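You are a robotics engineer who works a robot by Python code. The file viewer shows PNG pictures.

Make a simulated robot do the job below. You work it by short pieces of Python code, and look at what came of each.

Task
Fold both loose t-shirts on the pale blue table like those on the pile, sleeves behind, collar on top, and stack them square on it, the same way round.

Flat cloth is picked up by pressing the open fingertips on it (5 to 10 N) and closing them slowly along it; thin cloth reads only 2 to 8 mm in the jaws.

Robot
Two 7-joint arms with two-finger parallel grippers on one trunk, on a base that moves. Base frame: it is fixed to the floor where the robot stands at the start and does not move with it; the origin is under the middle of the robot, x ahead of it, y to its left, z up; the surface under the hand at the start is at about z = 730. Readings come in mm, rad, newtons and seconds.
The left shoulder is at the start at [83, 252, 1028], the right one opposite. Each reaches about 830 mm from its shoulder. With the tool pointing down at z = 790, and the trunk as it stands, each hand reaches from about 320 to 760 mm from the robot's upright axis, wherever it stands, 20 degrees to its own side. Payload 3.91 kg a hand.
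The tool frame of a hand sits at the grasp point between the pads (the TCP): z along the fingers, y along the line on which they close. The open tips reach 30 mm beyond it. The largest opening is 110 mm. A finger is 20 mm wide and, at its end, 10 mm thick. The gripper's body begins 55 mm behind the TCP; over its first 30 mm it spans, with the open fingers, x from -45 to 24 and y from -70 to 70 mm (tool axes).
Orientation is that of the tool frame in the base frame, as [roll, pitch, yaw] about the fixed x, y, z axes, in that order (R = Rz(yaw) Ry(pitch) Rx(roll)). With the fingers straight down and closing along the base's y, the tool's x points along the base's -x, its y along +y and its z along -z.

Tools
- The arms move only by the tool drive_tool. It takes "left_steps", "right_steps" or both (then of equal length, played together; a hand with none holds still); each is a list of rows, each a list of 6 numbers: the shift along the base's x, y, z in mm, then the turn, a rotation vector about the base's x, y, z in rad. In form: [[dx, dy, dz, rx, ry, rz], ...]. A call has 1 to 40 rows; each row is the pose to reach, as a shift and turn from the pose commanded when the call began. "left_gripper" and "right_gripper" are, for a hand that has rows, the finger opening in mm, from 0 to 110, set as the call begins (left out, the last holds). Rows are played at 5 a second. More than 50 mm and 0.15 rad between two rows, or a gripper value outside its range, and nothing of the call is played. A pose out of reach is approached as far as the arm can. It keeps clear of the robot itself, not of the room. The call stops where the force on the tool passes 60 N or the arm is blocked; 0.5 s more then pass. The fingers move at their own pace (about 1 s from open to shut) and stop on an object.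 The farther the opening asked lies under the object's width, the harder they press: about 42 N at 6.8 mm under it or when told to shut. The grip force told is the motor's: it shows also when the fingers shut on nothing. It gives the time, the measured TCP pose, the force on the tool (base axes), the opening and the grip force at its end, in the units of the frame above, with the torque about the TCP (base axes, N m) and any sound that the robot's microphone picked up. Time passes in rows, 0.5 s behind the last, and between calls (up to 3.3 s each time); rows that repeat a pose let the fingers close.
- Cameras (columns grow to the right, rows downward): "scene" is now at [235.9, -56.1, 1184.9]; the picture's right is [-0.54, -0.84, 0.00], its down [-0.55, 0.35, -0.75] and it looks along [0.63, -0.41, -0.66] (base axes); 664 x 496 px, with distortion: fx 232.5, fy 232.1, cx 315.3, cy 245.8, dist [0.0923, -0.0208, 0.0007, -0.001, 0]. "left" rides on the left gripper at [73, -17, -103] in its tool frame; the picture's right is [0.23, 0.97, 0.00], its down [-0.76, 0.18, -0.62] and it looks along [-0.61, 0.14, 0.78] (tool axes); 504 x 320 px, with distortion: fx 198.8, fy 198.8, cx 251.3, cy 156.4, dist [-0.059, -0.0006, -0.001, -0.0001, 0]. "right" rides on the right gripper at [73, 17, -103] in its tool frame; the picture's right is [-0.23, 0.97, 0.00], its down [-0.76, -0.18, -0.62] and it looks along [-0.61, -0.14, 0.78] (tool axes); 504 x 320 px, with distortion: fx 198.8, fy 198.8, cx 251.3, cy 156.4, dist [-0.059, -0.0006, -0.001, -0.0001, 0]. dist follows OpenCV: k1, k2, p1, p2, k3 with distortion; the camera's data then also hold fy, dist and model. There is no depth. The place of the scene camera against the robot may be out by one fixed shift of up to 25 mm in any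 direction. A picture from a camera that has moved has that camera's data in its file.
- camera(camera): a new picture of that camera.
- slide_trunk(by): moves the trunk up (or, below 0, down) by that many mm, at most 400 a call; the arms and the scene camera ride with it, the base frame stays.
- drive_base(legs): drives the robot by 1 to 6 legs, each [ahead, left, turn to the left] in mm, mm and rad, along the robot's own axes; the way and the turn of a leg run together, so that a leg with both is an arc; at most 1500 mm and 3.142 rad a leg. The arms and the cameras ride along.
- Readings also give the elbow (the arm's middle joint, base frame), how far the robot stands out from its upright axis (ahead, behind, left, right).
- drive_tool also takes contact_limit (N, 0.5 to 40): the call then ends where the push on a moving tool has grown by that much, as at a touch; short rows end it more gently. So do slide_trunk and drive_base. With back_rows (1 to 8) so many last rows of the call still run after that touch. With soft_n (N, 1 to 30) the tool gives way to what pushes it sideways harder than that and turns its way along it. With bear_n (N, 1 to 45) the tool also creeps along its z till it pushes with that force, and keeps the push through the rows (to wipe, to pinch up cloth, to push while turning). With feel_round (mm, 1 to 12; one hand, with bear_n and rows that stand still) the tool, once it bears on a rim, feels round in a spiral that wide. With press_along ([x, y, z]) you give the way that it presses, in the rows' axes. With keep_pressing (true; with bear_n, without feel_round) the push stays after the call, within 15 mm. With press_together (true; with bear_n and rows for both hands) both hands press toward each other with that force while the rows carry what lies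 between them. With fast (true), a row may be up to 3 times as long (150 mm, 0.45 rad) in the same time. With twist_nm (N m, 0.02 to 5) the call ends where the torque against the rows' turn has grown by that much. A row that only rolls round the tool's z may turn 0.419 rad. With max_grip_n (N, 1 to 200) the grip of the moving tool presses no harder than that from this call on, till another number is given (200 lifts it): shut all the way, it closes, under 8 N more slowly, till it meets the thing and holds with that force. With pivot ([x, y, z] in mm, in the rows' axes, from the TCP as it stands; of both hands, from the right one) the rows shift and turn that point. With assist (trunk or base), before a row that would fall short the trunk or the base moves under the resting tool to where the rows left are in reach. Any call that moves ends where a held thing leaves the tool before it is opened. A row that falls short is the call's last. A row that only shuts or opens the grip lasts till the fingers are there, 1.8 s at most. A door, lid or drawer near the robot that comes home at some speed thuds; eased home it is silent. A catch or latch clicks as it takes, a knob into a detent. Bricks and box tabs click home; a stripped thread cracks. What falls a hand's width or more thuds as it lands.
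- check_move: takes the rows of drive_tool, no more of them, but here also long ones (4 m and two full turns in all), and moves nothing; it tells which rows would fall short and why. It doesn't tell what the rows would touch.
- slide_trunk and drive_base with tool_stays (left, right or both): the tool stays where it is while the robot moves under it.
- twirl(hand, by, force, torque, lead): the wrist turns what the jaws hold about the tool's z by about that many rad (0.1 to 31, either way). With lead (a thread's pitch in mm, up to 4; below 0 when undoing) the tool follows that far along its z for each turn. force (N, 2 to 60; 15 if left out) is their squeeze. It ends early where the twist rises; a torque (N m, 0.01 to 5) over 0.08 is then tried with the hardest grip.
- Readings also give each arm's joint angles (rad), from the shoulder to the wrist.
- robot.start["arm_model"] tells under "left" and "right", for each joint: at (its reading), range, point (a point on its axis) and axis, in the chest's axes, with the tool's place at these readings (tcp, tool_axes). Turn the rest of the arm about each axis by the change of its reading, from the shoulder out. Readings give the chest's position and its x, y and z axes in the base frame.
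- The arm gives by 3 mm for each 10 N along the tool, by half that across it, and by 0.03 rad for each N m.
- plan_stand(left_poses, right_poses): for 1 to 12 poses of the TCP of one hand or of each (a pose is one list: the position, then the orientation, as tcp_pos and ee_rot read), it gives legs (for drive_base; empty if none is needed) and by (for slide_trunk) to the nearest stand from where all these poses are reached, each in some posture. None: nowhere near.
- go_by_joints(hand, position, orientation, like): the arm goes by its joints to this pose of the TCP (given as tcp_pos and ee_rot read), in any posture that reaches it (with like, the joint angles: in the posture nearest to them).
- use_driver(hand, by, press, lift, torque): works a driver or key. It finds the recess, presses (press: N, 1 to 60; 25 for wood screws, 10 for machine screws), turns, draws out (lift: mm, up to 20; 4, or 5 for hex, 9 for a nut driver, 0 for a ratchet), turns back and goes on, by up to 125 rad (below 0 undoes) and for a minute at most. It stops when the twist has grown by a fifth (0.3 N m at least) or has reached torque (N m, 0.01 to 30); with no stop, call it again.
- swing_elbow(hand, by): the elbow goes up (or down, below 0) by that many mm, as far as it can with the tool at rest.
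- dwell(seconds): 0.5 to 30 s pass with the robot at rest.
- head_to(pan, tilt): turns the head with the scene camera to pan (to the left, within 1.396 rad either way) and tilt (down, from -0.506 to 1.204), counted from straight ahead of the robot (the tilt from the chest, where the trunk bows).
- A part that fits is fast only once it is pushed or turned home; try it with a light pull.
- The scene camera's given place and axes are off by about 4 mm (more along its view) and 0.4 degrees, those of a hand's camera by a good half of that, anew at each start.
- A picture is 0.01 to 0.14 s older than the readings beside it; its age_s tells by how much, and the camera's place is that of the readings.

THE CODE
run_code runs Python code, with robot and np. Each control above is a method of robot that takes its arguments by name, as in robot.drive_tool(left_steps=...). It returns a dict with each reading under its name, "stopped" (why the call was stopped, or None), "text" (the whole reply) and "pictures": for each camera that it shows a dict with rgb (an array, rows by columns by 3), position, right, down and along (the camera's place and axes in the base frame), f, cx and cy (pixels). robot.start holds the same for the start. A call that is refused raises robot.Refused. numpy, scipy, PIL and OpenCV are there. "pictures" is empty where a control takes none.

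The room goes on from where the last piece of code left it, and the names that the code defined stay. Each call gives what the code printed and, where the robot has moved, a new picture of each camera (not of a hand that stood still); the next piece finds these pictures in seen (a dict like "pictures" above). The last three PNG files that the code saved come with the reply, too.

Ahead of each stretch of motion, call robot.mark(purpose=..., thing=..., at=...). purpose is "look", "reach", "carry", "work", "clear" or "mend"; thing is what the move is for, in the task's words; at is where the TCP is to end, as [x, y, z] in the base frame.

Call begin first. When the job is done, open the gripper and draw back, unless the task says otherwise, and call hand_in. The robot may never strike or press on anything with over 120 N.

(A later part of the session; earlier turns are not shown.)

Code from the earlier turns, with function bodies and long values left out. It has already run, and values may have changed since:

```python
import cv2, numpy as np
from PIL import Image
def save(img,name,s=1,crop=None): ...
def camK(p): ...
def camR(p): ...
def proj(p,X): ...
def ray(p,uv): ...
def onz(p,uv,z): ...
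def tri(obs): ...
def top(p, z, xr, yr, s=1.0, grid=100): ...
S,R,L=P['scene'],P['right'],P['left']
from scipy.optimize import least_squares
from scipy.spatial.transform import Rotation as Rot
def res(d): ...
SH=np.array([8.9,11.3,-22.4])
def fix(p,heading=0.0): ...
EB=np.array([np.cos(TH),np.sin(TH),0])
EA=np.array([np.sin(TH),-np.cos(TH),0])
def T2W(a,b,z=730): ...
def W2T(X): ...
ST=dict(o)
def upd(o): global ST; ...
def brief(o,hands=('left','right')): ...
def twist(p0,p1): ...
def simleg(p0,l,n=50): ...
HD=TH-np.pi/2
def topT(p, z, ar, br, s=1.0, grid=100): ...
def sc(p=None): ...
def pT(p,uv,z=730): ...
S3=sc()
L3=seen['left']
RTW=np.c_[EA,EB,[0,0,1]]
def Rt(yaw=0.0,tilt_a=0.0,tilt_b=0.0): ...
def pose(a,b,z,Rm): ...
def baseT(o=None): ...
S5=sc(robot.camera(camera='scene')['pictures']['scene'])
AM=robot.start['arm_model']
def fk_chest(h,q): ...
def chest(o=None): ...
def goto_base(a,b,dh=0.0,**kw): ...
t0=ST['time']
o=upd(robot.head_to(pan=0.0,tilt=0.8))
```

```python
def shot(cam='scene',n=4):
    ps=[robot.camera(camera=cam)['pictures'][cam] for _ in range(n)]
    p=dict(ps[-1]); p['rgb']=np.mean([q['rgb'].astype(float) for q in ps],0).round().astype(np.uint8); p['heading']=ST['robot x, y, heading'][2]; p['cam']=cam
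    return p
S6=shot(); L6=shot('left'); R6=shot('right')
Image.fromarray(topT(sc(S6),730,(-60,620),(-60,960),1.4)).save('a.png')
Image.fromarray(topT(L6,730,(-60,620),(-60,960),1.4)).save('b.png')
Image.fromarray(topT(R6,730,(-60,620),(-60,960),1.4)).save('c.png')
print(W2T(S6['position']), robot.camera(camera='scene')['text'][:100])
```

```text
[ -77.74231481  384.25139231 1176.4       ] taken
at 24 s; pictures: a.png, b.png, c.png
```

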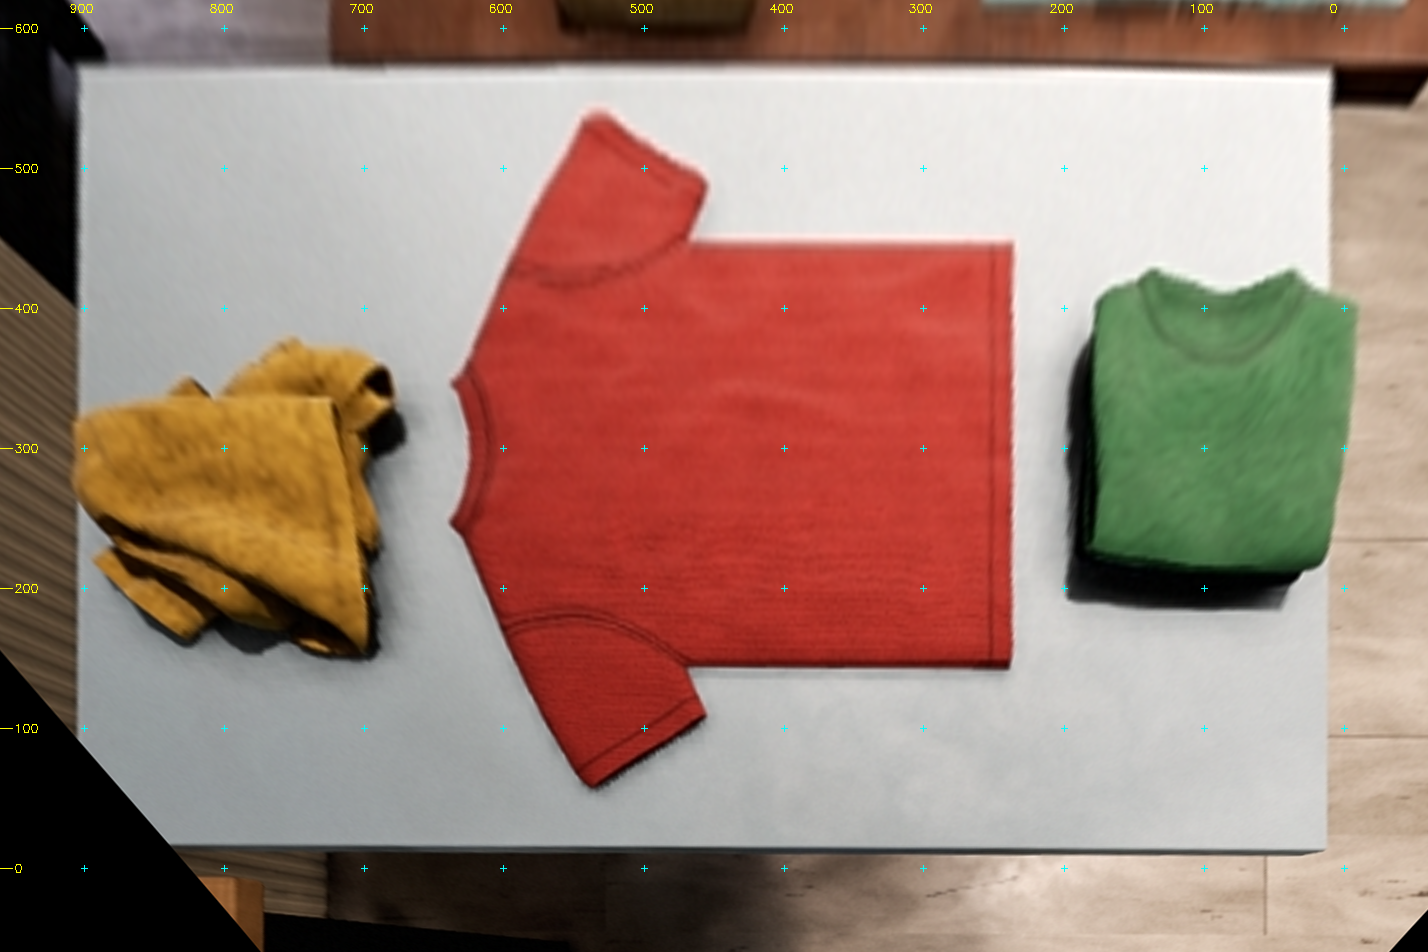

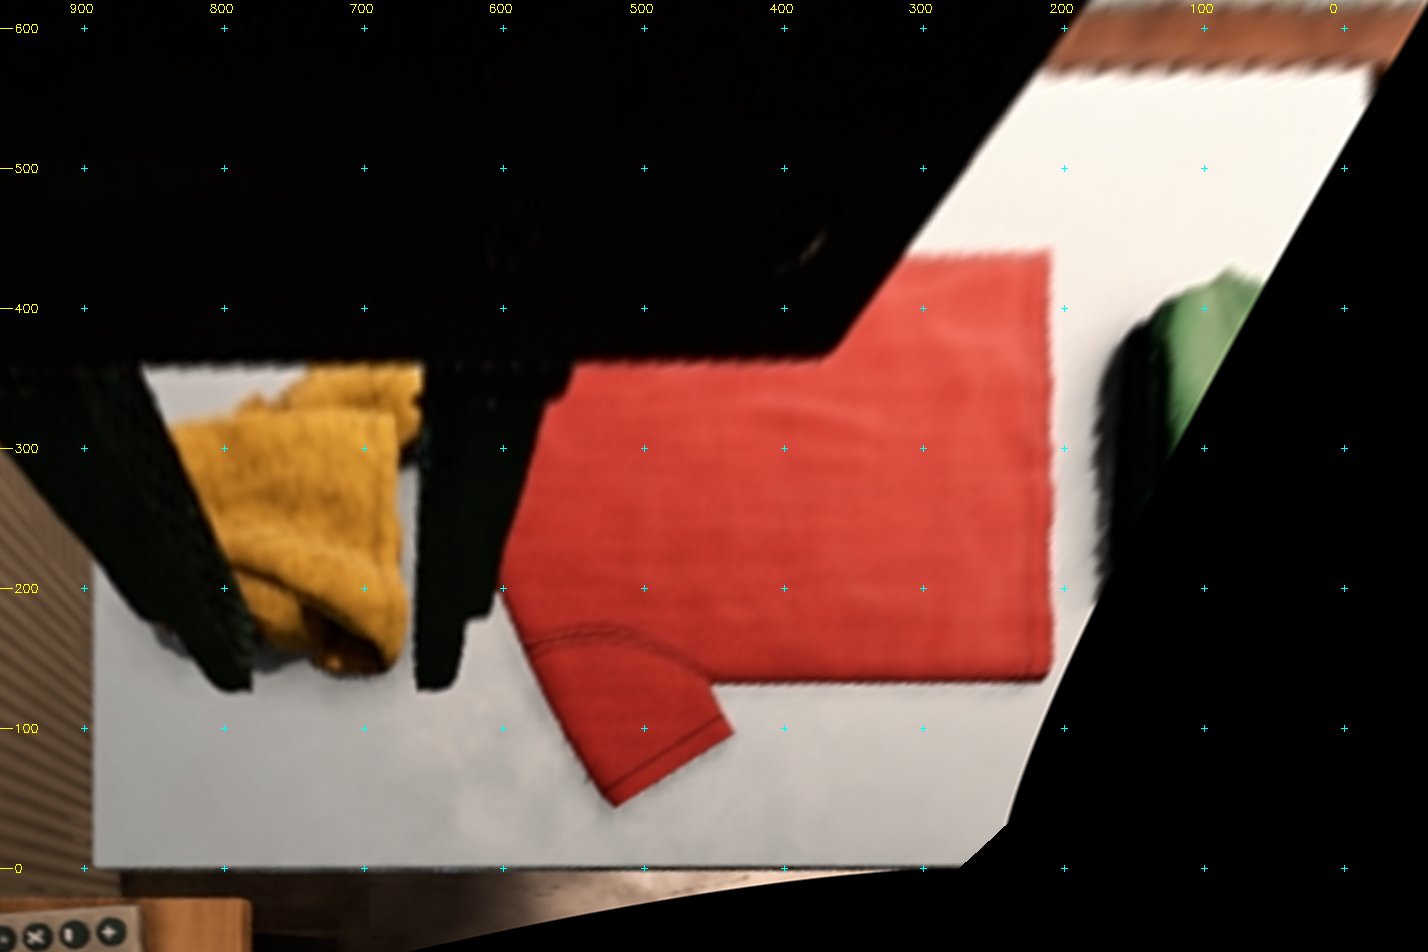

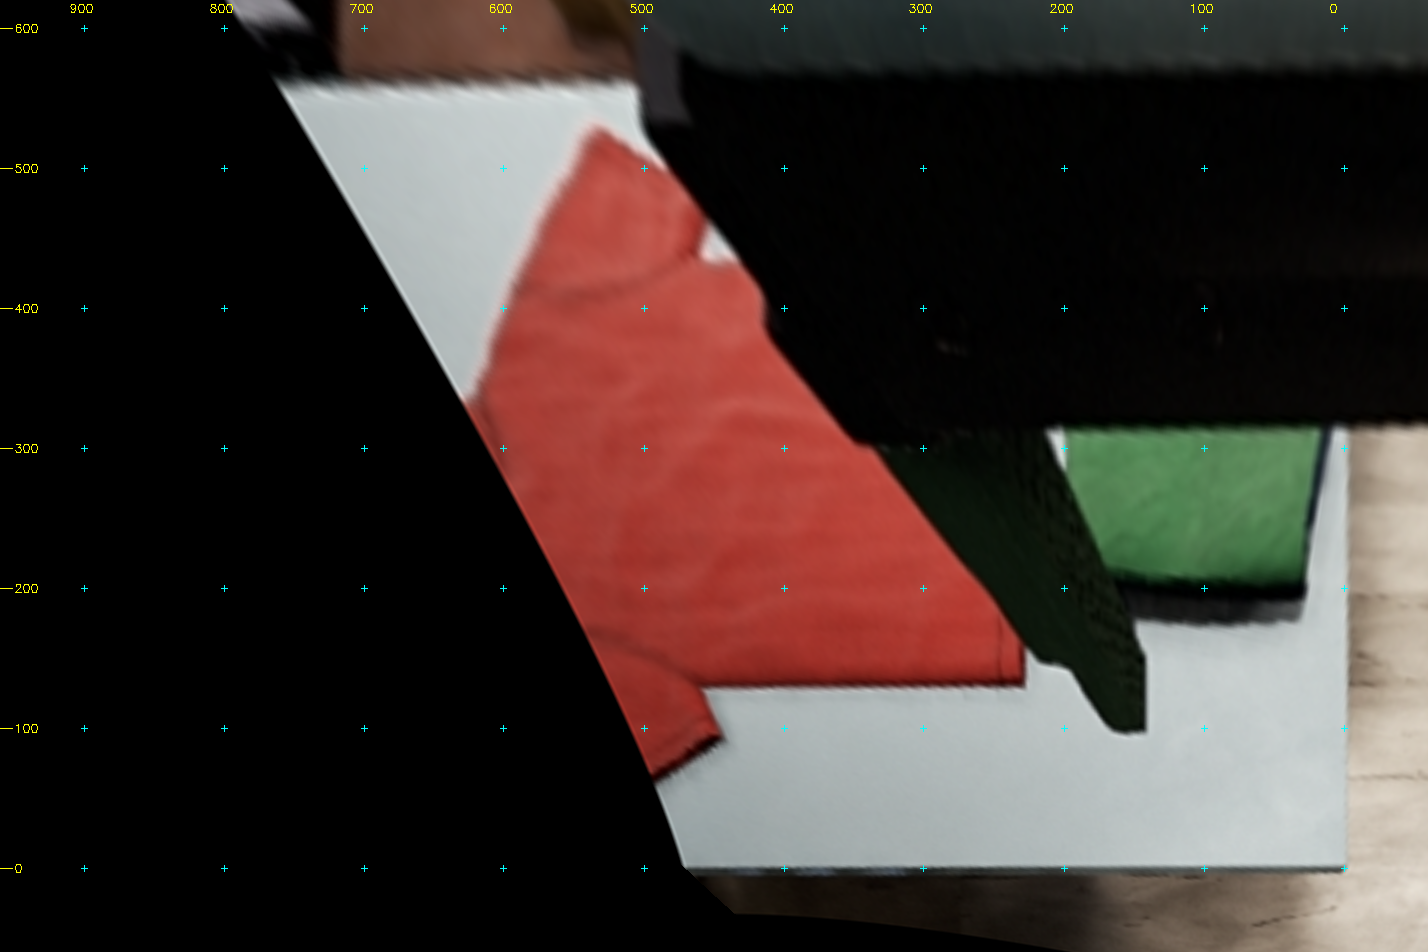

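```python
def raw_from_top(p,px,a1,b1,s,z=730):
    return proj(p,T2W(a1-px[1]/s,b1-px[0]/s,z))[0]
def unfix(p,h):
    q=dict(p); q['position']=np.array(p['position'])-Rot.from_euler('z',h).apply(SH); q['heading']=h; q['cam']='scene'; return q
obs=[]
def add(p,d,f): 
    for k,v in d.items(): obs.append((p,k,np.array(f(v),float)))
def tag(p,cam,h):
    p=dict(p);p['cam']=cam;p['heading']=h;return p
add(S6,dict(C0=(1326,849),C2=(1333,68),C3=(80,66),H0=(1010,668),H1=(1014,241),A0=(690,668),A1=(690,240),U0=(592,788),V0=(706,716),U1=(598,107),N0=(451,523),N1=(452,384)),lambda v:raw_from_top(sc(S6),v,620,960,1.4))
add(L6,dict(C1=(93,866),U0=(615,807),V0=(734,733),A0=(712,685),H1=(1052,248),C2=(1372,68)),lambda v:raw_from_top(L6,v,620,960,1.4))
add(R6,dict(C0=(1346,867),H0=(1025,687),A0=(703,688),V0=(723,739),U1=(596,124)),lambda v:raw_from_top(R6,v,620,960,1.4))
S3r=unfix(S3,-1.987);S5r=unfix(S5,-1.987);S0r=tag(S,'scene',-0.005)
add(S3r,dict(C1=(181,761),C3=(179,93),C2=(1254,98),H0=(975,612),H1=(977,249),A0=(703,610),A1=(702,247),U0=(621,714),V0=(717,656),U1=(621,133),N0=(497,486),N1=(498,367)),lambda v:raw_from_top(S3,v,650,1050,1.2))
L3t=tag(L3,'left',0)
add(L3t,dict(C1=(411,653),C0=(1308,649),H0=(1079,519),A0=(847,521),U0=(775,608),V0=(858,555)),lambda v:raw_from_top(L3,v,650,1300,1.0))
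add(S5r,dict(C0=(771,437),C2=(735,57),C3=(22,38),H0=(539,325),H1=(554,122),U0=(204,391),V0=(312,349),A0=(306,320),U1=(319,62),N0=(157,234)),lambda v:np.array(v)/2-0.25)
add(S0r,dict(C0=(48,1040),C2=(1328,828),H1=(875,497),H0=(401,550),U1=(854,245),V1=(829,303),C3=(785,90),U0=(303,295)),lambda v:np.array(v)/4+[160-.375,140-.375])
Rt0=tag(R,'right',0);Lt0=tag(L,'left',0)
add(Rt0,dict(C0=(1410,290),C2=(603,85),H1=(752,459)),lambda v:np.array(v)/3-.33)
add(Lt0,dict(C0=(905,278),H1=(157,175),H0=(573,413),U1=(26,420),V1=(85,384)),lambda v:np.array(v)/3-.33)
names=sorted({k for _,k,_ in obs})
def corr(p,x):
    q=dict(p); Rm=camR(p).T
    i={'scene':0,'left':6,'right':12}[p['cam']]
    pos=np.array(p['position'])+Rm@x[i:i+3]
    Rm=Rm@Rot.from_rotvec(x[i+3:i+6]).as_matrix()
    if p['cam']=='scene': pos=pos+Rot.from_euler('z',p['heading']).apply(x[18:21])+x[21:24]
    q['position']=pos;q['right'],q['down'],q['along']=Rm.T
    return q
def fit(sr,sw):
    X0=np.array([np.mean([onz(p,uv,730)[0,:2] for p,k,uv in obs if k==n],0) for n in names])
    sig=np.r_[[3,3,5],[.006]*3,([2.5]*3+[.004]*3)*2,[sr]*3,[sw]*3]
    def f(v):
        x=v[:24];zt=v[24];X=v[25:].reshape(-1,2);r=[]
        for p,k,uv in obs:
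            r+=list((proj(corr(p,x),[*X[names.index(k)],zt+(0 if k[0]=='C' else 2)])[0]-uv)/(0.5 if p['cam']=='scene' else 0.9))
        return np.r_[r,x/sig,(zt-730)/4]
    r=least_squares(f,np.r_[np.zeros(24),730,X0.ravel()],x_scale=np.r_[sig,1,np.ones(X0.size)],loss='soft_l1')
    return r
for sr,sw in ((15,.01),(.01,15)):
    r=fit(sr,sw); print(sr,sw,r.cost,np.round(r.x[:25],3))
    print({n:W2T([*r.x[25+2*i:27+2*i],0])[:2].round().tolist() for i,n in enumerate(names)})
```

```text
15 0.01 105.4072946875917 [-1.24720e+01  1.15310e+01  8.50300e+00 -1.00000e-02  3.00000e-03
  8.00000e-03  2.82500e+00  3.73600e+00  5.60700e+00 -1.00000e-03
 -0.00000e+00  1.70000e-02  4.33000e-01  5.38000e-01 -8.36000e-01
  5.00000e-03 -3.00000e-03  9.00000e-03  4.34400e+00 -7.93300e+00
 -5.21000e+00 -0.00000e+00  1.00000e-03 -0.00000e+00  7.29365e+02]
{'A0': [132.0, 460.0], 'A1': [433.0, 457.0], 'C0': [-0.0, 5.0], 'C1': [11.0, 901.0], 'C2': [552.0, -2.0], 'C3': [563.0, 891.0], 'H0': [130.0, 231.0], 'H1': [427.0, 228.0], 'N0': [237.0, 630.0], 'N1': [335.0, 628.0], 'U0': [47.0, 530.0], 'U1': [524.0, 522.0], 'V0': [96.0, 448.0], 'V1': [465.0, 445.0]}
0.01 15 41.68581773878374 [-4.05400e+00  1.84100e+00  6.46600e+00 -3.00000e-03  1.00000e-03
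  4.00000e-03  1.37700e+00 -6.62000e-01 -4.80000e-02  2.00000e-03
  1.00000e-03  1.10000e-02 -3.51000e-01 -1.26600e+00 -2.05600e+00
  7.00000e-03 -2.00000e-03  5.00000e-03  0.00000e+00  0.00000e+00
 -0.00000e+00  9.00000e-03  1.22830e+01 -1.37560e+01  7.30314e+02]
{'A0': [125.0, 456.0], 'A1': [429.0, 454.0], 'C0': [-5.0, -1.0], 'C1': [1.0, 897.0], 'C2': [550.0, -5.0], 'C3': [558.0, 892.0], 'H0': [124.0, 227.0], 'H1': [425.0, 225.0], 'N0': [229.0, 626.0], 'N1': [328.0, 625.0], 'U0': [39.0, 525.0], 'U1': [519.0, 521.0], 'V0': [89.0, 443.0], 'V1': [466.0, 444.0]}
at 24 s; pictures: none, as the robot has not moved
```

```python
CAL=r.x[:24].copy()
def C(p): return corr(p,CAL)
def look(cam='scene',n=3): return C(shot(cam,n))
cs=dict(S6=C(S6),S3=C(S3r),S5=C(S5r),S0=C(S0r),R=C(Rt0),L=C(Lt0),R6=C(R6),L3=C(L3t))
g1=[(cs['S6'],raw_from_top(sc(S6),(1153,268),620,960,1.4)),(cs['S3'],raw_from_top(S3,(1078,268),650,1050,1.2)),(cs['S0'],np.array((850,578))/4+[159.6,139.6]),(cs['L'],np.array((228,108))/3-.33)]
g2=[(cs['S6'],raw_from_top(sc(S6),(1294,268),620,960,1.4)),(cs['S3'],raw_from_top(S3,(1197,268),650,1050,1.2)),(cs['S0'],np.array((911,728))/4+[159.6,139.6])]
g3=[(cs['S6'],raw_from_top(sc(S6),(1325,562),620,960,1.4)),(cs['S3'],raw_from_top(S3,(1225,523),650,1050,1.2)),(cs['S0'],np.array((507,840))/4+[159.6,139.6]),(cs['R'],np.array((1200,295))/3-.33)]
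for g in (g1,g2,g3):
    X,e=tri(g); print(W2T(X).round(),np.round(e,1))
def tile(ims,nc):
    while len(ims)%nc: ims.append(np.zeros_like(ims[0]))
    return np.vstack([np.hstack(ims[i:i+nc]) for i in range(0,len(ims),nc)])
Image.fromarray(tile([topT(cs[k],765,(130,430),(-20,230),1.8,50) for k in ('S6','S5','S0','R','L','R6')],3)).save('a.png')
Image.fromarray(tile([topT(cs[k],733,(130,430),(-20,230),1.8,50) for k in ('S6','S5','S0','R','L','R6')],3)).save('b.png')
save(S6['rgb'],'c.png',8,(380,210,520,310))
```

```text
[374. 142. 761.] [0.3 1.  0.4 0.6]
[371.  50. 763.] [0.2 0.6 0.8]
[179.  28. 758.] [1.9 2.  0.9 2.4]
at 24 s; pictures: a.png, b.png, c.png
```

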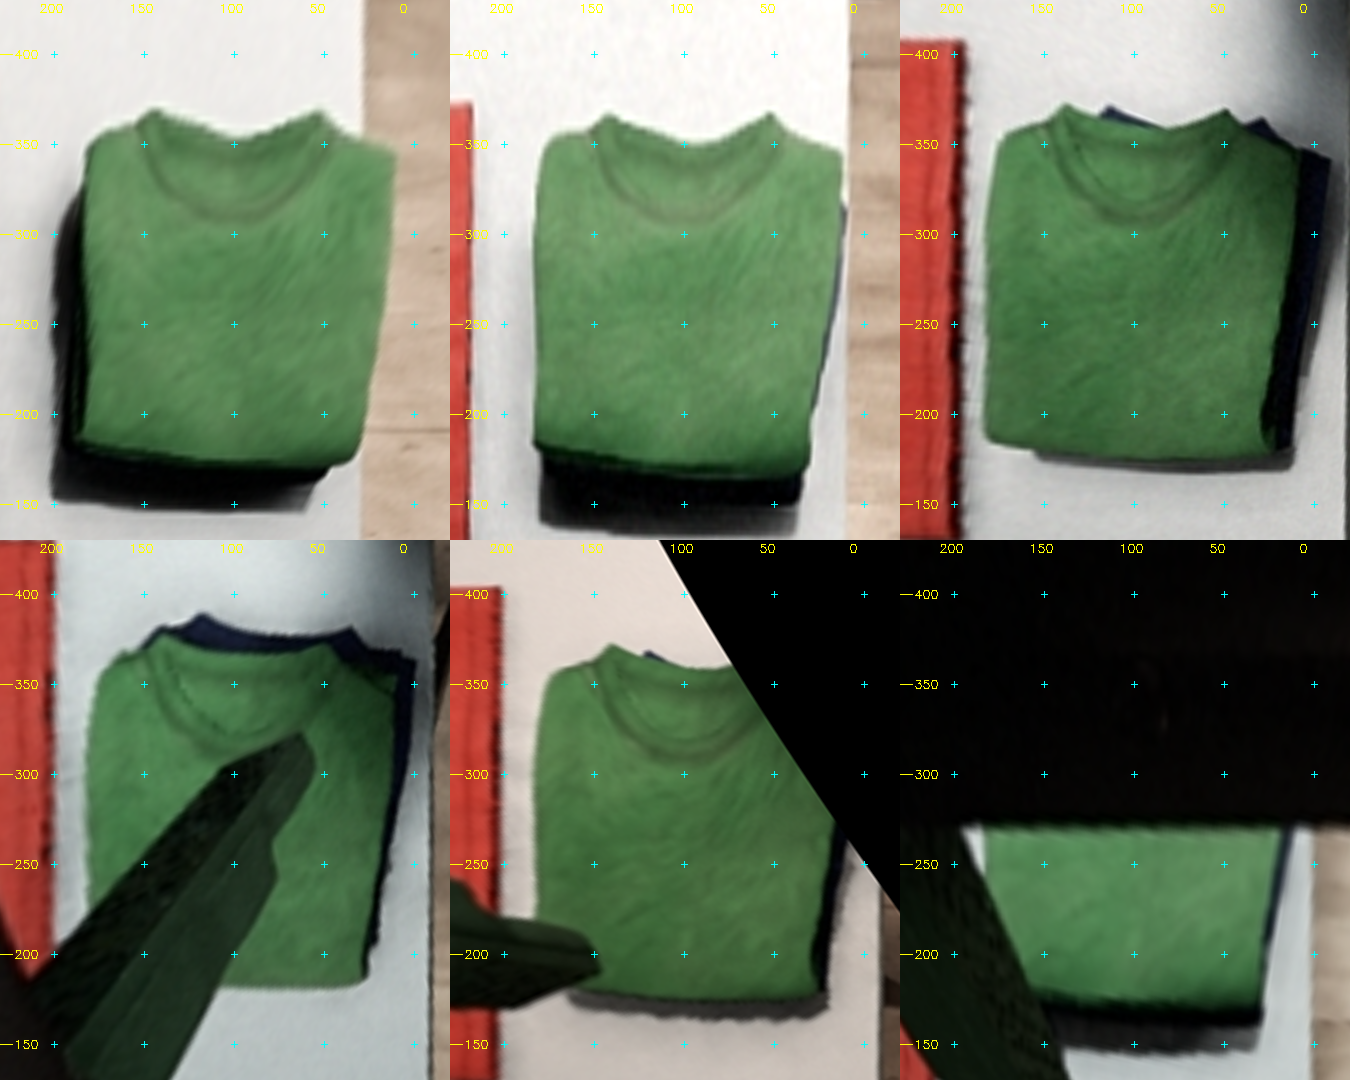

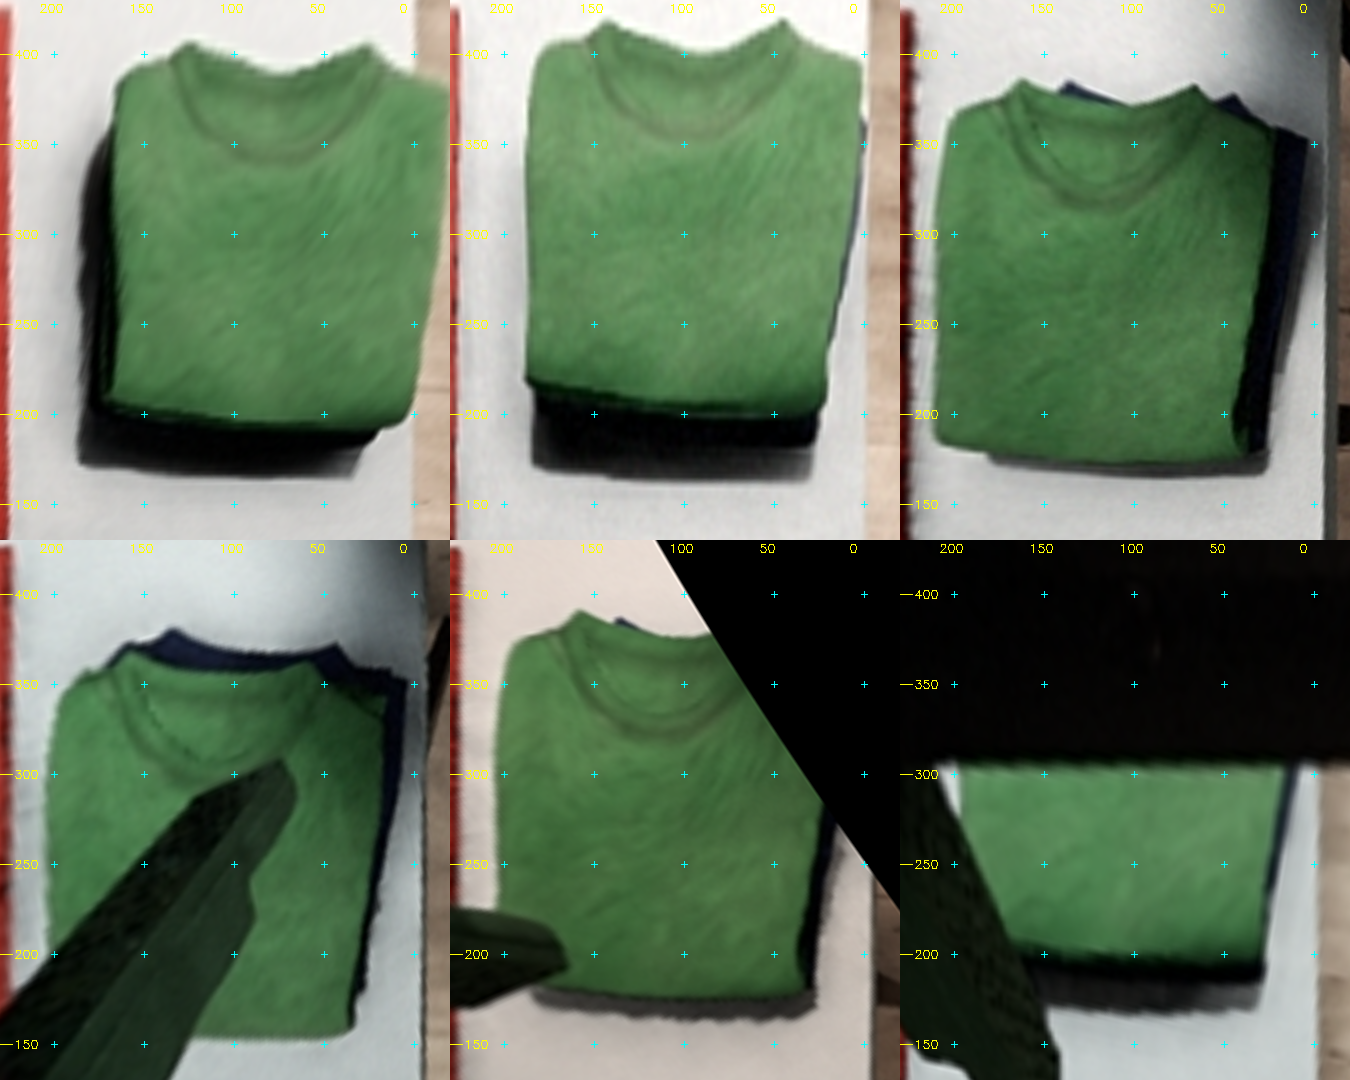

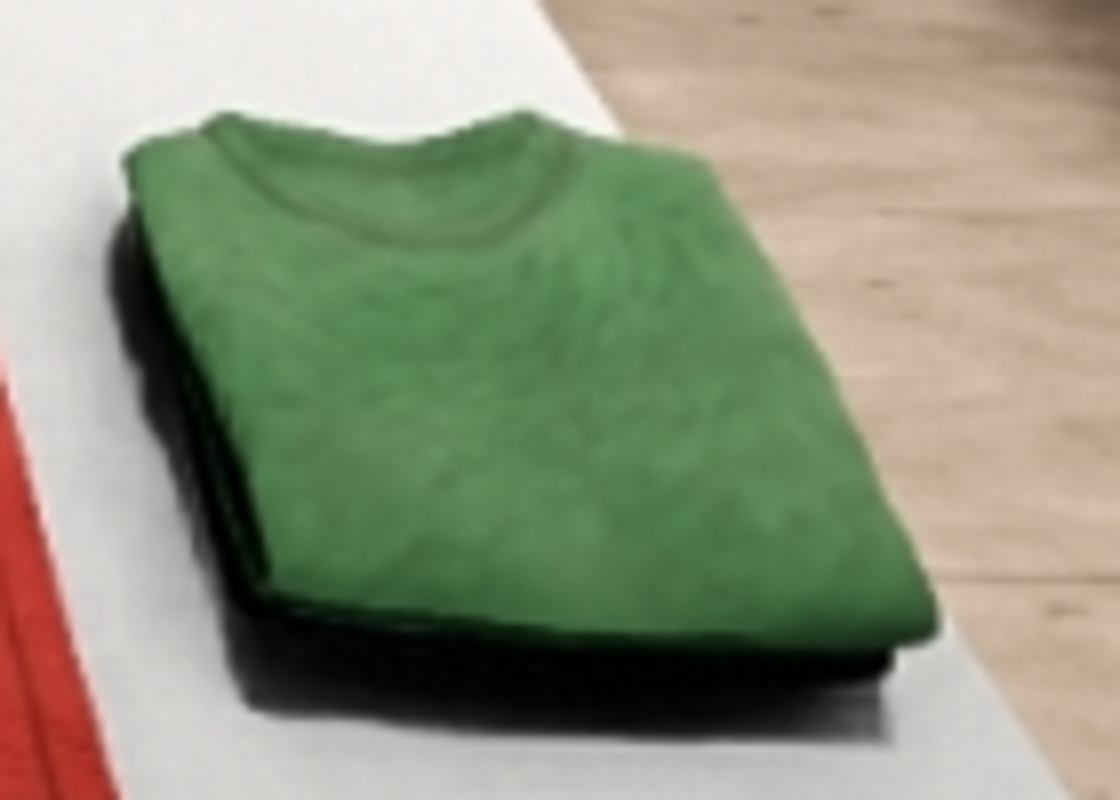

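```python
from scipy.interpolate import PchipInterpolator
def cur(h):
    return np.array(ST[h+'_tcp_pos'],float), Rot.from_euler('xyz',ST[h+'_ee_rot']).as_matrix()
PAR={'left':None,'right':None}
def curpar(h):
    """a,b,z,yaw,tilt_a,tilt_b of the hand now"""
    p,Rm=cur(h); t=W2T(p); M=RTW.T@Rm; z=M[:,2]
    ang=np.arccos(np.clip(-z[2],-1,1)); n=np.hypot(z[0],z[1])
    ta,tb=(np.degrees(ang)*z[0]/n,np.degrees(ang)*z[1]/n) if n>1e-9 else (0,0)
    Y=Rot.from_rotvec([np.radians(tb),-np.radians(ta),0]).as_matrix().T@M@np.diag([-1.,1,-1])
    yaw=np.degrees(np.arctan2(Y[1,0],Y[0,0]))
    ref=YAWREF[h]; yaw=(yaw-ref+180)%360-180+ref
    return np.array([*t,yaw,ta,tb])
YAWREF={'left':90,'right':0}
def tipc(a,b,z,yaw=0,ta=0,tb=0):
    """waypoint given by the middle of the fingertips -> TCP waypoint"""
    d=RTW.T@Rt(yaw,ta,tb)[:,2]
    return [*(np.array([a,b,z])-30*d),yaw,ta,tb]
def curtip(h):
    c=curpar(h); d=RTW.T@Rt(*c[3:])[:,2]; return np.r_[c[:3]+30*d,c[3:]]
def plan(wl=None,wr=None,step=45,rstep=0.13,smooth=True,hold=0,nmin=1,ease=True):
    """waypoints are fingertip poses [a,b,z,yaw,ta,tb]; both lists of equal length"""
    W={h:np.array([curtip(h)]+[list(x)+[0]*(6-len(x)) for x in w],float) for h,w in (('left',wl),('right',wr)) if w is not None}
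    m=len(next(iter(W.values())))
    seg=np.zeros(m-1)
    for h,w in W.items():
        tc=np.array([tipc(*x) for x in w])
        seg=np.maximum(seg,np.linalg.norm(np.diff(tc[:,:3],axis=0),axis=1)/step)
        seg=np.maximum(seg,[Rot.from_matrix(Rt(*w[i+1,3:])@Rt(*w[i,3:]).T).magnitude()/rstep for i in range(m-1)])
        seg=np.maximum(seg,np.radians(np.abs(np.diff(w[:,3])))/rstep)
    s=np.r_[0,np.cumsum(np.maximum(seg,1e-3))]
    n=max(nmin,int(np.ceil(s[-1])))
    while True:
        u=np.arange(1,n+1)/n
        if ease and n>=4: u=0.75*u+0.25*(0.5-0.5*np.cos(np.pi*u))
        out={};ok=True
        for h,w in W.items():
            f=PchipInterpolator(s,w)(u*s[-1]) if smooth and m>2 else np.array([np.interp(u*s[-1],s,w[:,j]) for j in range(6)]).T
            p0,R0=cur(h);rows=[];pp,Rp=p0,R0
            for x in f:
                t=tipc(*x);p=T2W(*t[:3]);Rm=Rt(*t[3:])
                if np.linalg.norm(p-pp)>49 or Rot.from_matrix(Rm@Rp.T).magnitude()>0.147: ok=False
                pp,Rp=p,Rm
                rows.append([float(v) for v in (*(p-p0),*Rot.from_matrix(Rm@R0.T).as_rotvec())])
            out[h+'_steps']=rows+[rows[-1]]*hold
        if ok: return out
        n+=1
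def chk(pl):
    t=robot.check_move(**pl)['text']; return t
def mv(wl=None,wr=None,gl=None,gr=None,check=True,pk={},**kw):
    pl=plan(wl,wr,**pk)
    if check:
        t=chk(pl)
        if 'every row is in reach' not in t: print('NOT MOVED:',t); return None
    if gl is not None: kw['left_gripper']=gl
    if gr is not None: kw['right_gripper']=gr
    o=upd(robot.drive_tool(**pl,**kw)); rep(o); return o
def rep(o=None):
    o=o or ST
    print(f"t={o['time']} stopped={o['stopped']} base={baseT(o).round(3).tolist()} chest z={o['chest position'][2]}")
    for h in ('left','right'):
        print(f"  {h}: tip={curtip(h).round(1).tolist()} F={np.round(o[h+'_contact_force'],1).tolist()} w={o[h+'_gripper_width']} g={o[h+'_grip_force']} q={np.round(o[h+'_joint angles'],2).tolist()} el={W2T(o[h+'_elbow']).round().tolist()}")
    known=('time','left_','right_','trunk travel','robot x','stands out','chest','head pan')
    ex=[l for l in o['text'].split('\n') if not l.startswith(known) or 'mean' in l]
    if ex: print('  >>',ex)
def mk(purpose,thing,t): robot.mark(purpose=purpose,thing=thing,at=T2W(*tipc(*t)[:3]).round().tolist())
rep()
wl=[[59,521,770,90]];wr=[[139.5,240,770,90]]
pl=plan(wl,wr);print(len(pl['left_steps']),chk(pl))
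mk('reach','red t-shirt, near sleeve and hem corner',wl[-1])
o=mv(wl,wr,gl=40,gr=34)
```

```text
t=23.9 stopped=None base=[-324.172, 388.693, -0.009] chest z=1039.3
  left: tip=[17.9, 694.2, 967.4, 0.1, -0.1, -0.2] F=[0.3, -0.1, 0.0] w=39.8 g=0.3 q=[2.52, 1.27, -1.35, 2.33, -1.09, 1.89, -1.99] el=[-123.0, 946.0, 1077.0]
  right: tip=[-16.1, 23.5, 965.8, 0.0, 0.5, -0.1] F=[-0.1, 0.1, -0.5] w=110.0 g=0.1 q=[2.75, 1.48, -1.54, 2.37, 2.06, -1.94, 0.98] el=[-197.0, -196.0, 1062.0]
13 every row is in reach
t=27.1 stopped=None base=[-324.172, 388.693, -0.009] chest z=1039.8
  left: tip=[59.1, 521.4, 769.9, 90.1, 0.1, 0.2] F=[0.3, 0.1, 0.0] w=39.8 g=0.0 q=[2.18, 0.7, -1.72, 2.27, -1.66, 1.46, 0.02] el=[34.0, 826.0, 1027.0]
  right: tip=[138.9, 239.7, 770.1, 89.9, -0.1, -0.3] F=[0.0, -0.1, -0.2] w=34.2 g=0.1 q=[2.19, 0.65, -1.72, 1.99, 1.53, -1.44, -0.24] el=[36.0, -47.0, 1031.0]
  >> ["left joints allow a turn about the tool's z of: [2.967, -2.967]", "right joints allow a turn about the tool's z of: [3.142, -2.618]"]
at 27 s; pictures: scene, right, left
```

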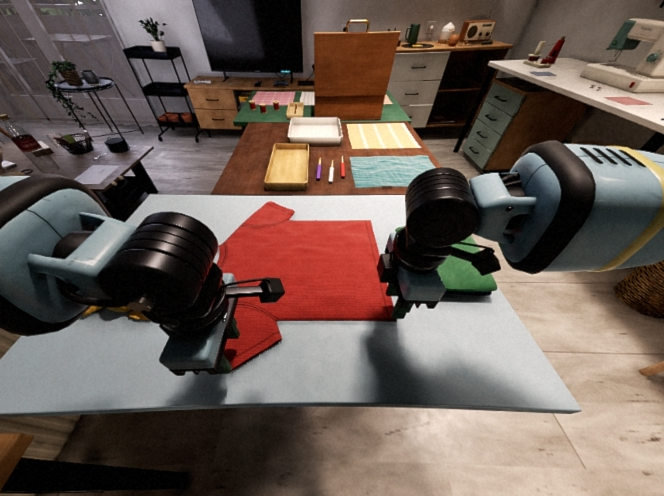

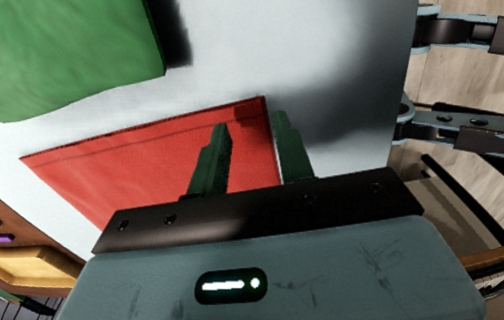

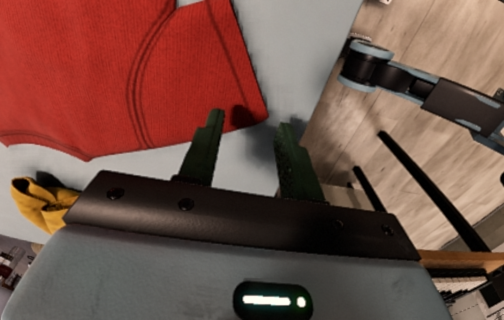

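```python
La=look('left');Ra=look('right')
def fingers(h,w=None,z=None):
    p,Rm=cur(h); w=ST[h+'_gripper_width'] if w is None else w; out=[]
    for s in (1,-1):
        P_=np.array([p+Rm@np.array([x,s*(w/2+y),30]) for x,y in ((-10,0),(10,0),(10,10),(-10,10))])
        if z is not None: P_[:,2]=z
        out.append(P_)
    return out
def draw(p,polys,s=3,col=(0,255,255)):
    im=cv2.resize(p['rgb'],None,fx=s,fy=s,interpolation=cv2.INTER_CUBIC)
    for P_ in polys:
        cv2.polylines(im,[((proj(p,P_)+0.5)*s-0.5).round().astype(np.int32)],True,col,1)
    return im
Image.fromarray(draw(La,fingers('left')+fingers('left',z=731))).save('a.png')
Image.fromarray(draw(Ra,fingers('right')+fingers('right',z=731))).save('b.png')
print(pT(La,[(268,118),(232,0),(362,62),(420,85),(490,115)],732).round(1),pT(Ra,[(264,96),(20,158)],732).round(1))
for z in (50,150,300):
    print(z,pT(La,[(345,60),(420,85),(490,115)],z).round().tolist(),pT(Ra,[(400,120),(415,25),(500,135),(500,35)],z).round().tolist())
```

```text
[[  38.6  529.9  732. ]
 [  87.1  447.5  732. ]
 [ -22.8  463.4  732. ]
 [ -85.7  466.8  732. ]
 [-189.   471.   732. ]] [[126.1 231.4 732. ]
 [430.8 231.1 732. ]]
50 [[-341.0, 540.0, 50.0], [-729.0, 546.0, 50.0], [-1247.0, 568.0, 50.0]] [[-492.0, 763.0, 50.0], [-477.0, 343.0, 50.0], [-1140.0, 997.0, 50.0], [-888.0, 433.0, 50.0]]
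150 [[-292.0, 529.0, 150.0], [-635.0, 535.0, 150.0], [-1092.0, 553.0, 150.0]] [[-421.0, 693.0, 150.0], [-407.0, 322.0, 150.0], [-992.0, 900.0, 150.0], [-770.0, 401.0, 150.0]]
300 [[-219.0, 513.0, 300.0], [-493.0, 517.0, 300.0], [-859.0, 532.0, 300.0]] [[-313.0, 588.0, 300.0], [-302.0, 291.0, 300.0], [-771.0, 754.0, 300.0], [-593.0, 354.0, 300.0]]
at 27 s; pictures: a.png, b.png
```

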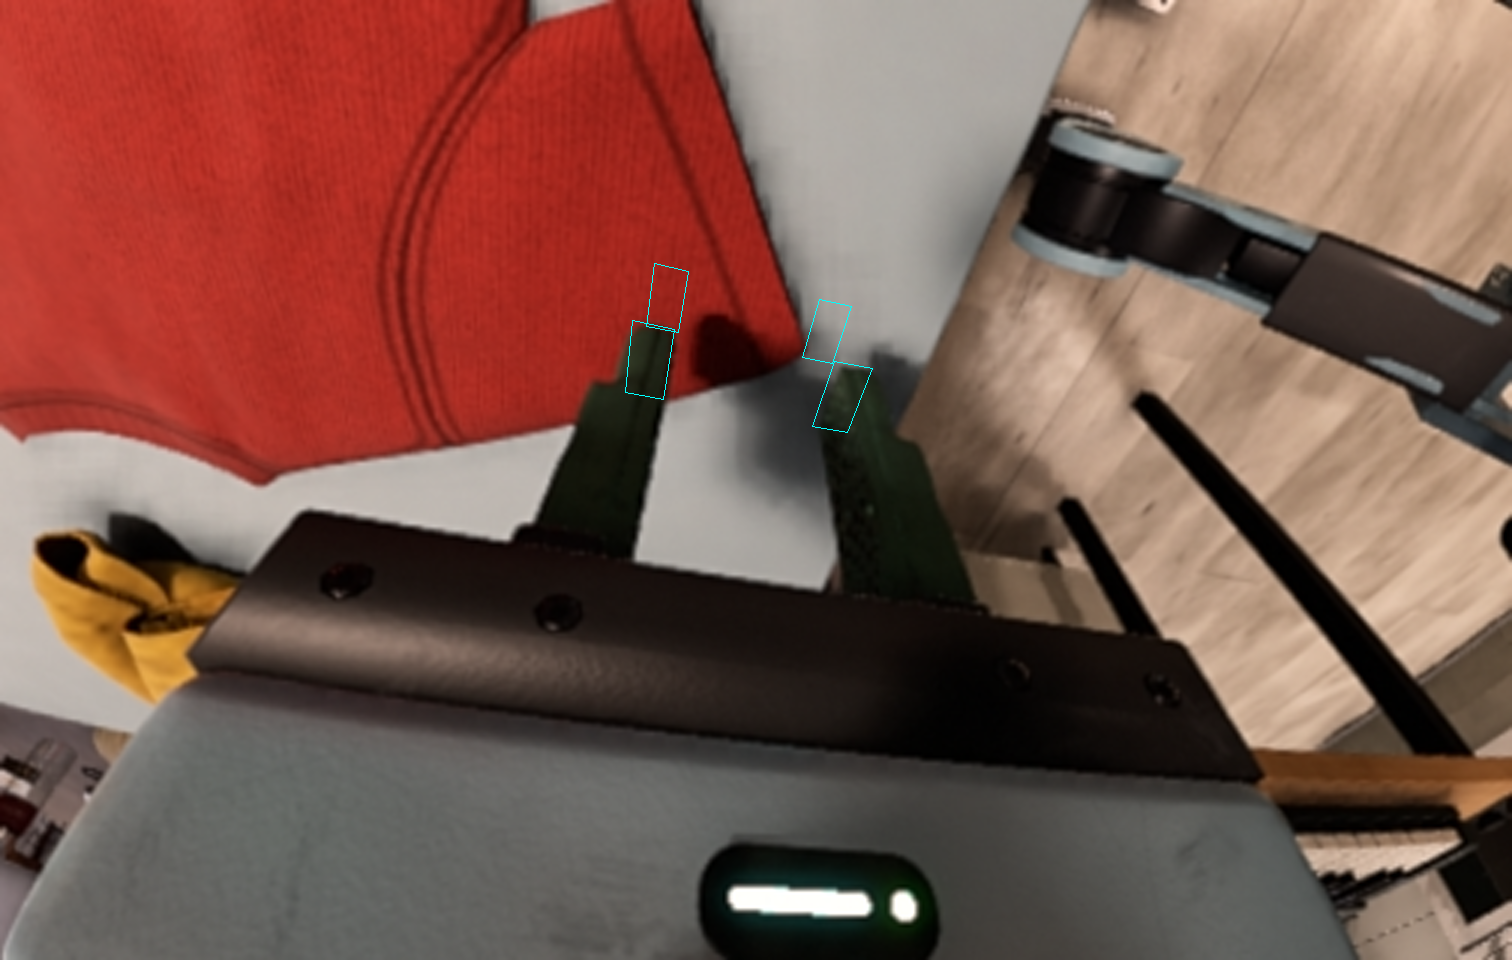

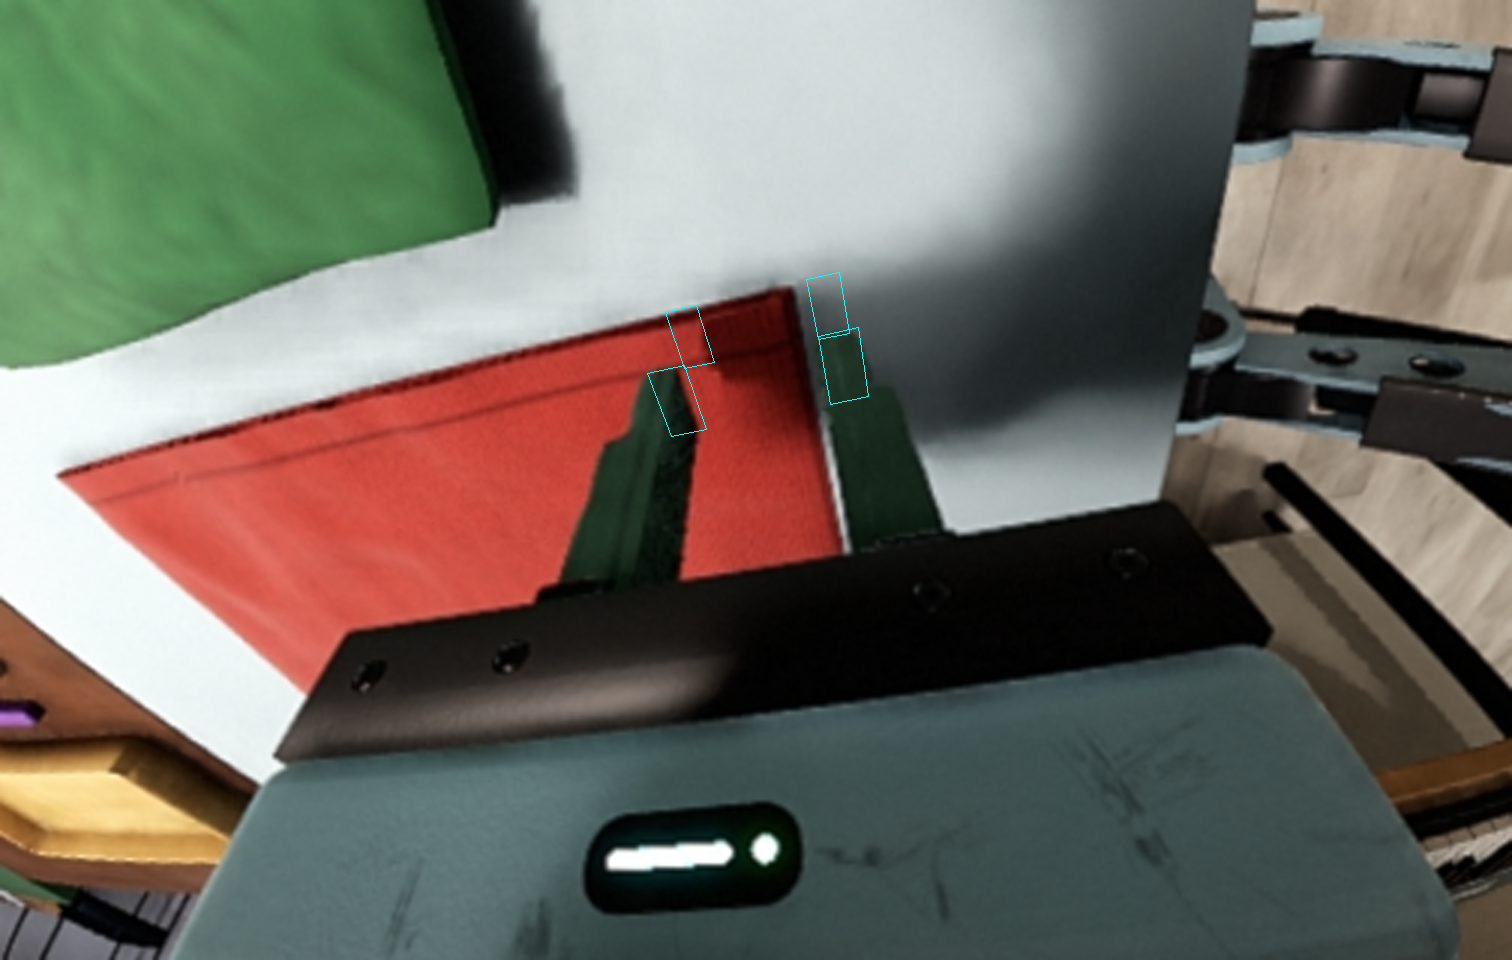

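```python
def still(hs,n): return {h+'_steps':[[0,0,0,0,0,0]]*n for h in hs}
def press(hs,f=7,n=5):
    o=upd(robot.drive_tool(**still(hs,n),bear_n=f)); rep(o); return o
def pinch(hs,f=7,n=8,**kw):
    o=upd(robot.drive_tool(**still(hs,n),bear_n=f,**{h+'_gripper':0 for h in hs},**kw)); rep(o); return o
both=('left','right')
o=mv([[59,524,737,90]],[[141.5,243,737,90]],pk=dict(nmin=2))
o=press(both)
La=look('left',1);Ra=look('right',1)
Image.fromarray(np.hstack([draw(La,fingers('left'),4)[200:800,500:1400],draw(Ra,fingers('right'),4)[200:800,600:1500]])).save('a.png')
```

```text
t=28.0 stopped=None base=[-324.172, 388.693, -0.009] chest z=1039.8
  left: tip=[59.2, 523.9, 736.7, 90.0, -0.0, -0.4] F=[0.1, 0.0, 0.1] w=39.8 g=0.0 q=[2.11, 0.7, -1.76, 2.26, -1.75, 1.42, 0.01] el=[32.0, 829.0, 1007.0]
  right: tip=[141.8, 243.3, 737.1, 90.3, 0.0, 0.4] F=[-0.2, 0.0, -0.2] w=34.2 g=0.0 q=[2.13, 0.64, -1.74, 1.96, 1.47, -1.4, -0.26] el=[38.0, -44.0, 1012.0]
  >> ["left joints allow a turn about the tool's z of: [2.967, -2.967]", "right joints allow a turn about the tool's z of: [3.316, -2.618]"]
t=29.1 stopped=None base=[-324.172, 388.693, -0.009] chest z=1039.7
  left: tip=[59.2, 523.8, 733.1, 90.1, 0.4, -0.4] F=[0.6, -0.3, 7.2] w=39.8 g=0.5 q=[2.1, 0.7, -1.76, 2.26, -1.77, 1.41, 0.01] el=[32.0, 828.0, 1004.0]
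  right: tip=[142.1, 242.9, 735.0, 90.3, 0.4, 0.3] F=[-0.2, 1.5, 7.0] w=34.0 g=0.0 q=[2.12, 0.64, -1.74, 1.96, 1.46, -1.39, -0.25] el=[39.0, -44.0, 1011.0]
  >> ['left_mean force: [0.18, -0.31, 3.95]', 'right_mean force: [-0.2, 1.03, 5.56]', "left joints allow a turn about the tool's z of: [2.967, -2.967]", "right joints allow a turn about the tool's z of: [3.316, -2.618]"]
at 29 s; pictures: scene, right, left, a.png
```

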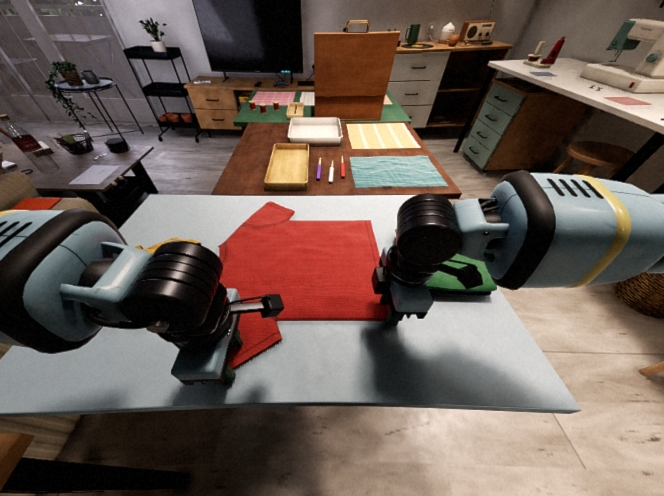

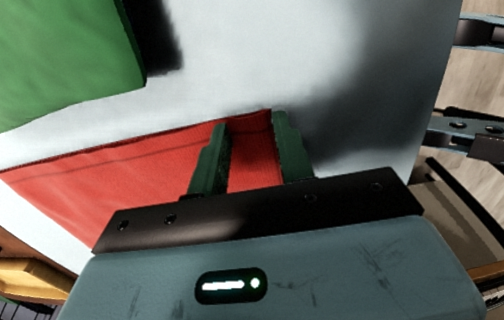

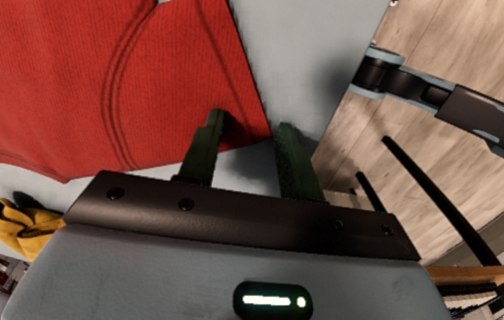

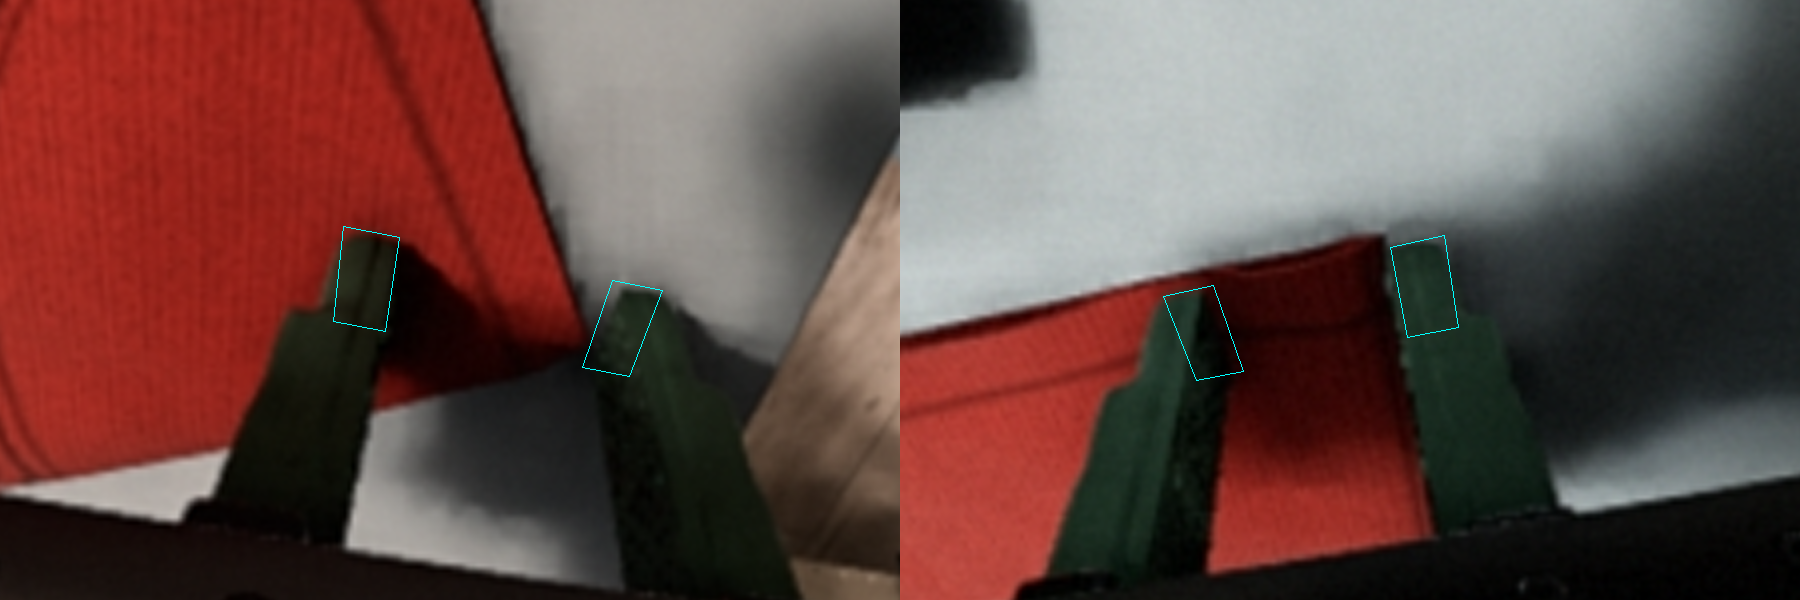

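```python
o=pinch(both,7,7,max_grip_n=30)
def hands(name='a.png',s=4):
    La=look('left',2);Ra=look('right',2)
    Image.fromarray(np.hstack([draw(La,[],s)[25*s:200*s,130*s:370*s],draw(Ra,[],s)[25*s:200*s,130*s:370*s]])).save(name); return La,Ra
La,Ra=hands()
```

```text
t=31.9 stopped=None base=[-324.172, 388.693, -0.009] chest z=1039.7
  left: tip=[59.3, 523.2, 733.0, 89.8, 0.2, -0.2] F=[0.0, -1.4, 7.4] w=3.4 g=25.9 q=[2.1, 0.7, -1.76, 2.26, -1.76, 1.42, 0.01] el=[32.0, 827.0, 1004.0]
  right: tip=[142.3, 243.7, 734.8, 90.1, 0.5, 0.3] F=[-0.4, 0.1, 6.5] w=4.0 g=27.2 q=[2.12, 0.64, -1.74, 1.96, 1.45, -1.39, -0.24] el=[39.0, -43.0, 1010.0]
  >> ['left_mean force: [-0.06, -1.41, 7.24]', 'right_mean force: [-0.19, -0.15, 6.92]', "left joints allow a turn about the tool's z of: [2.967, -2.967]", "right joints allow a turn about the tool's z of: [3.316, -2.618]"]
at 32 s; pictures: scene, right, left, a.png
```

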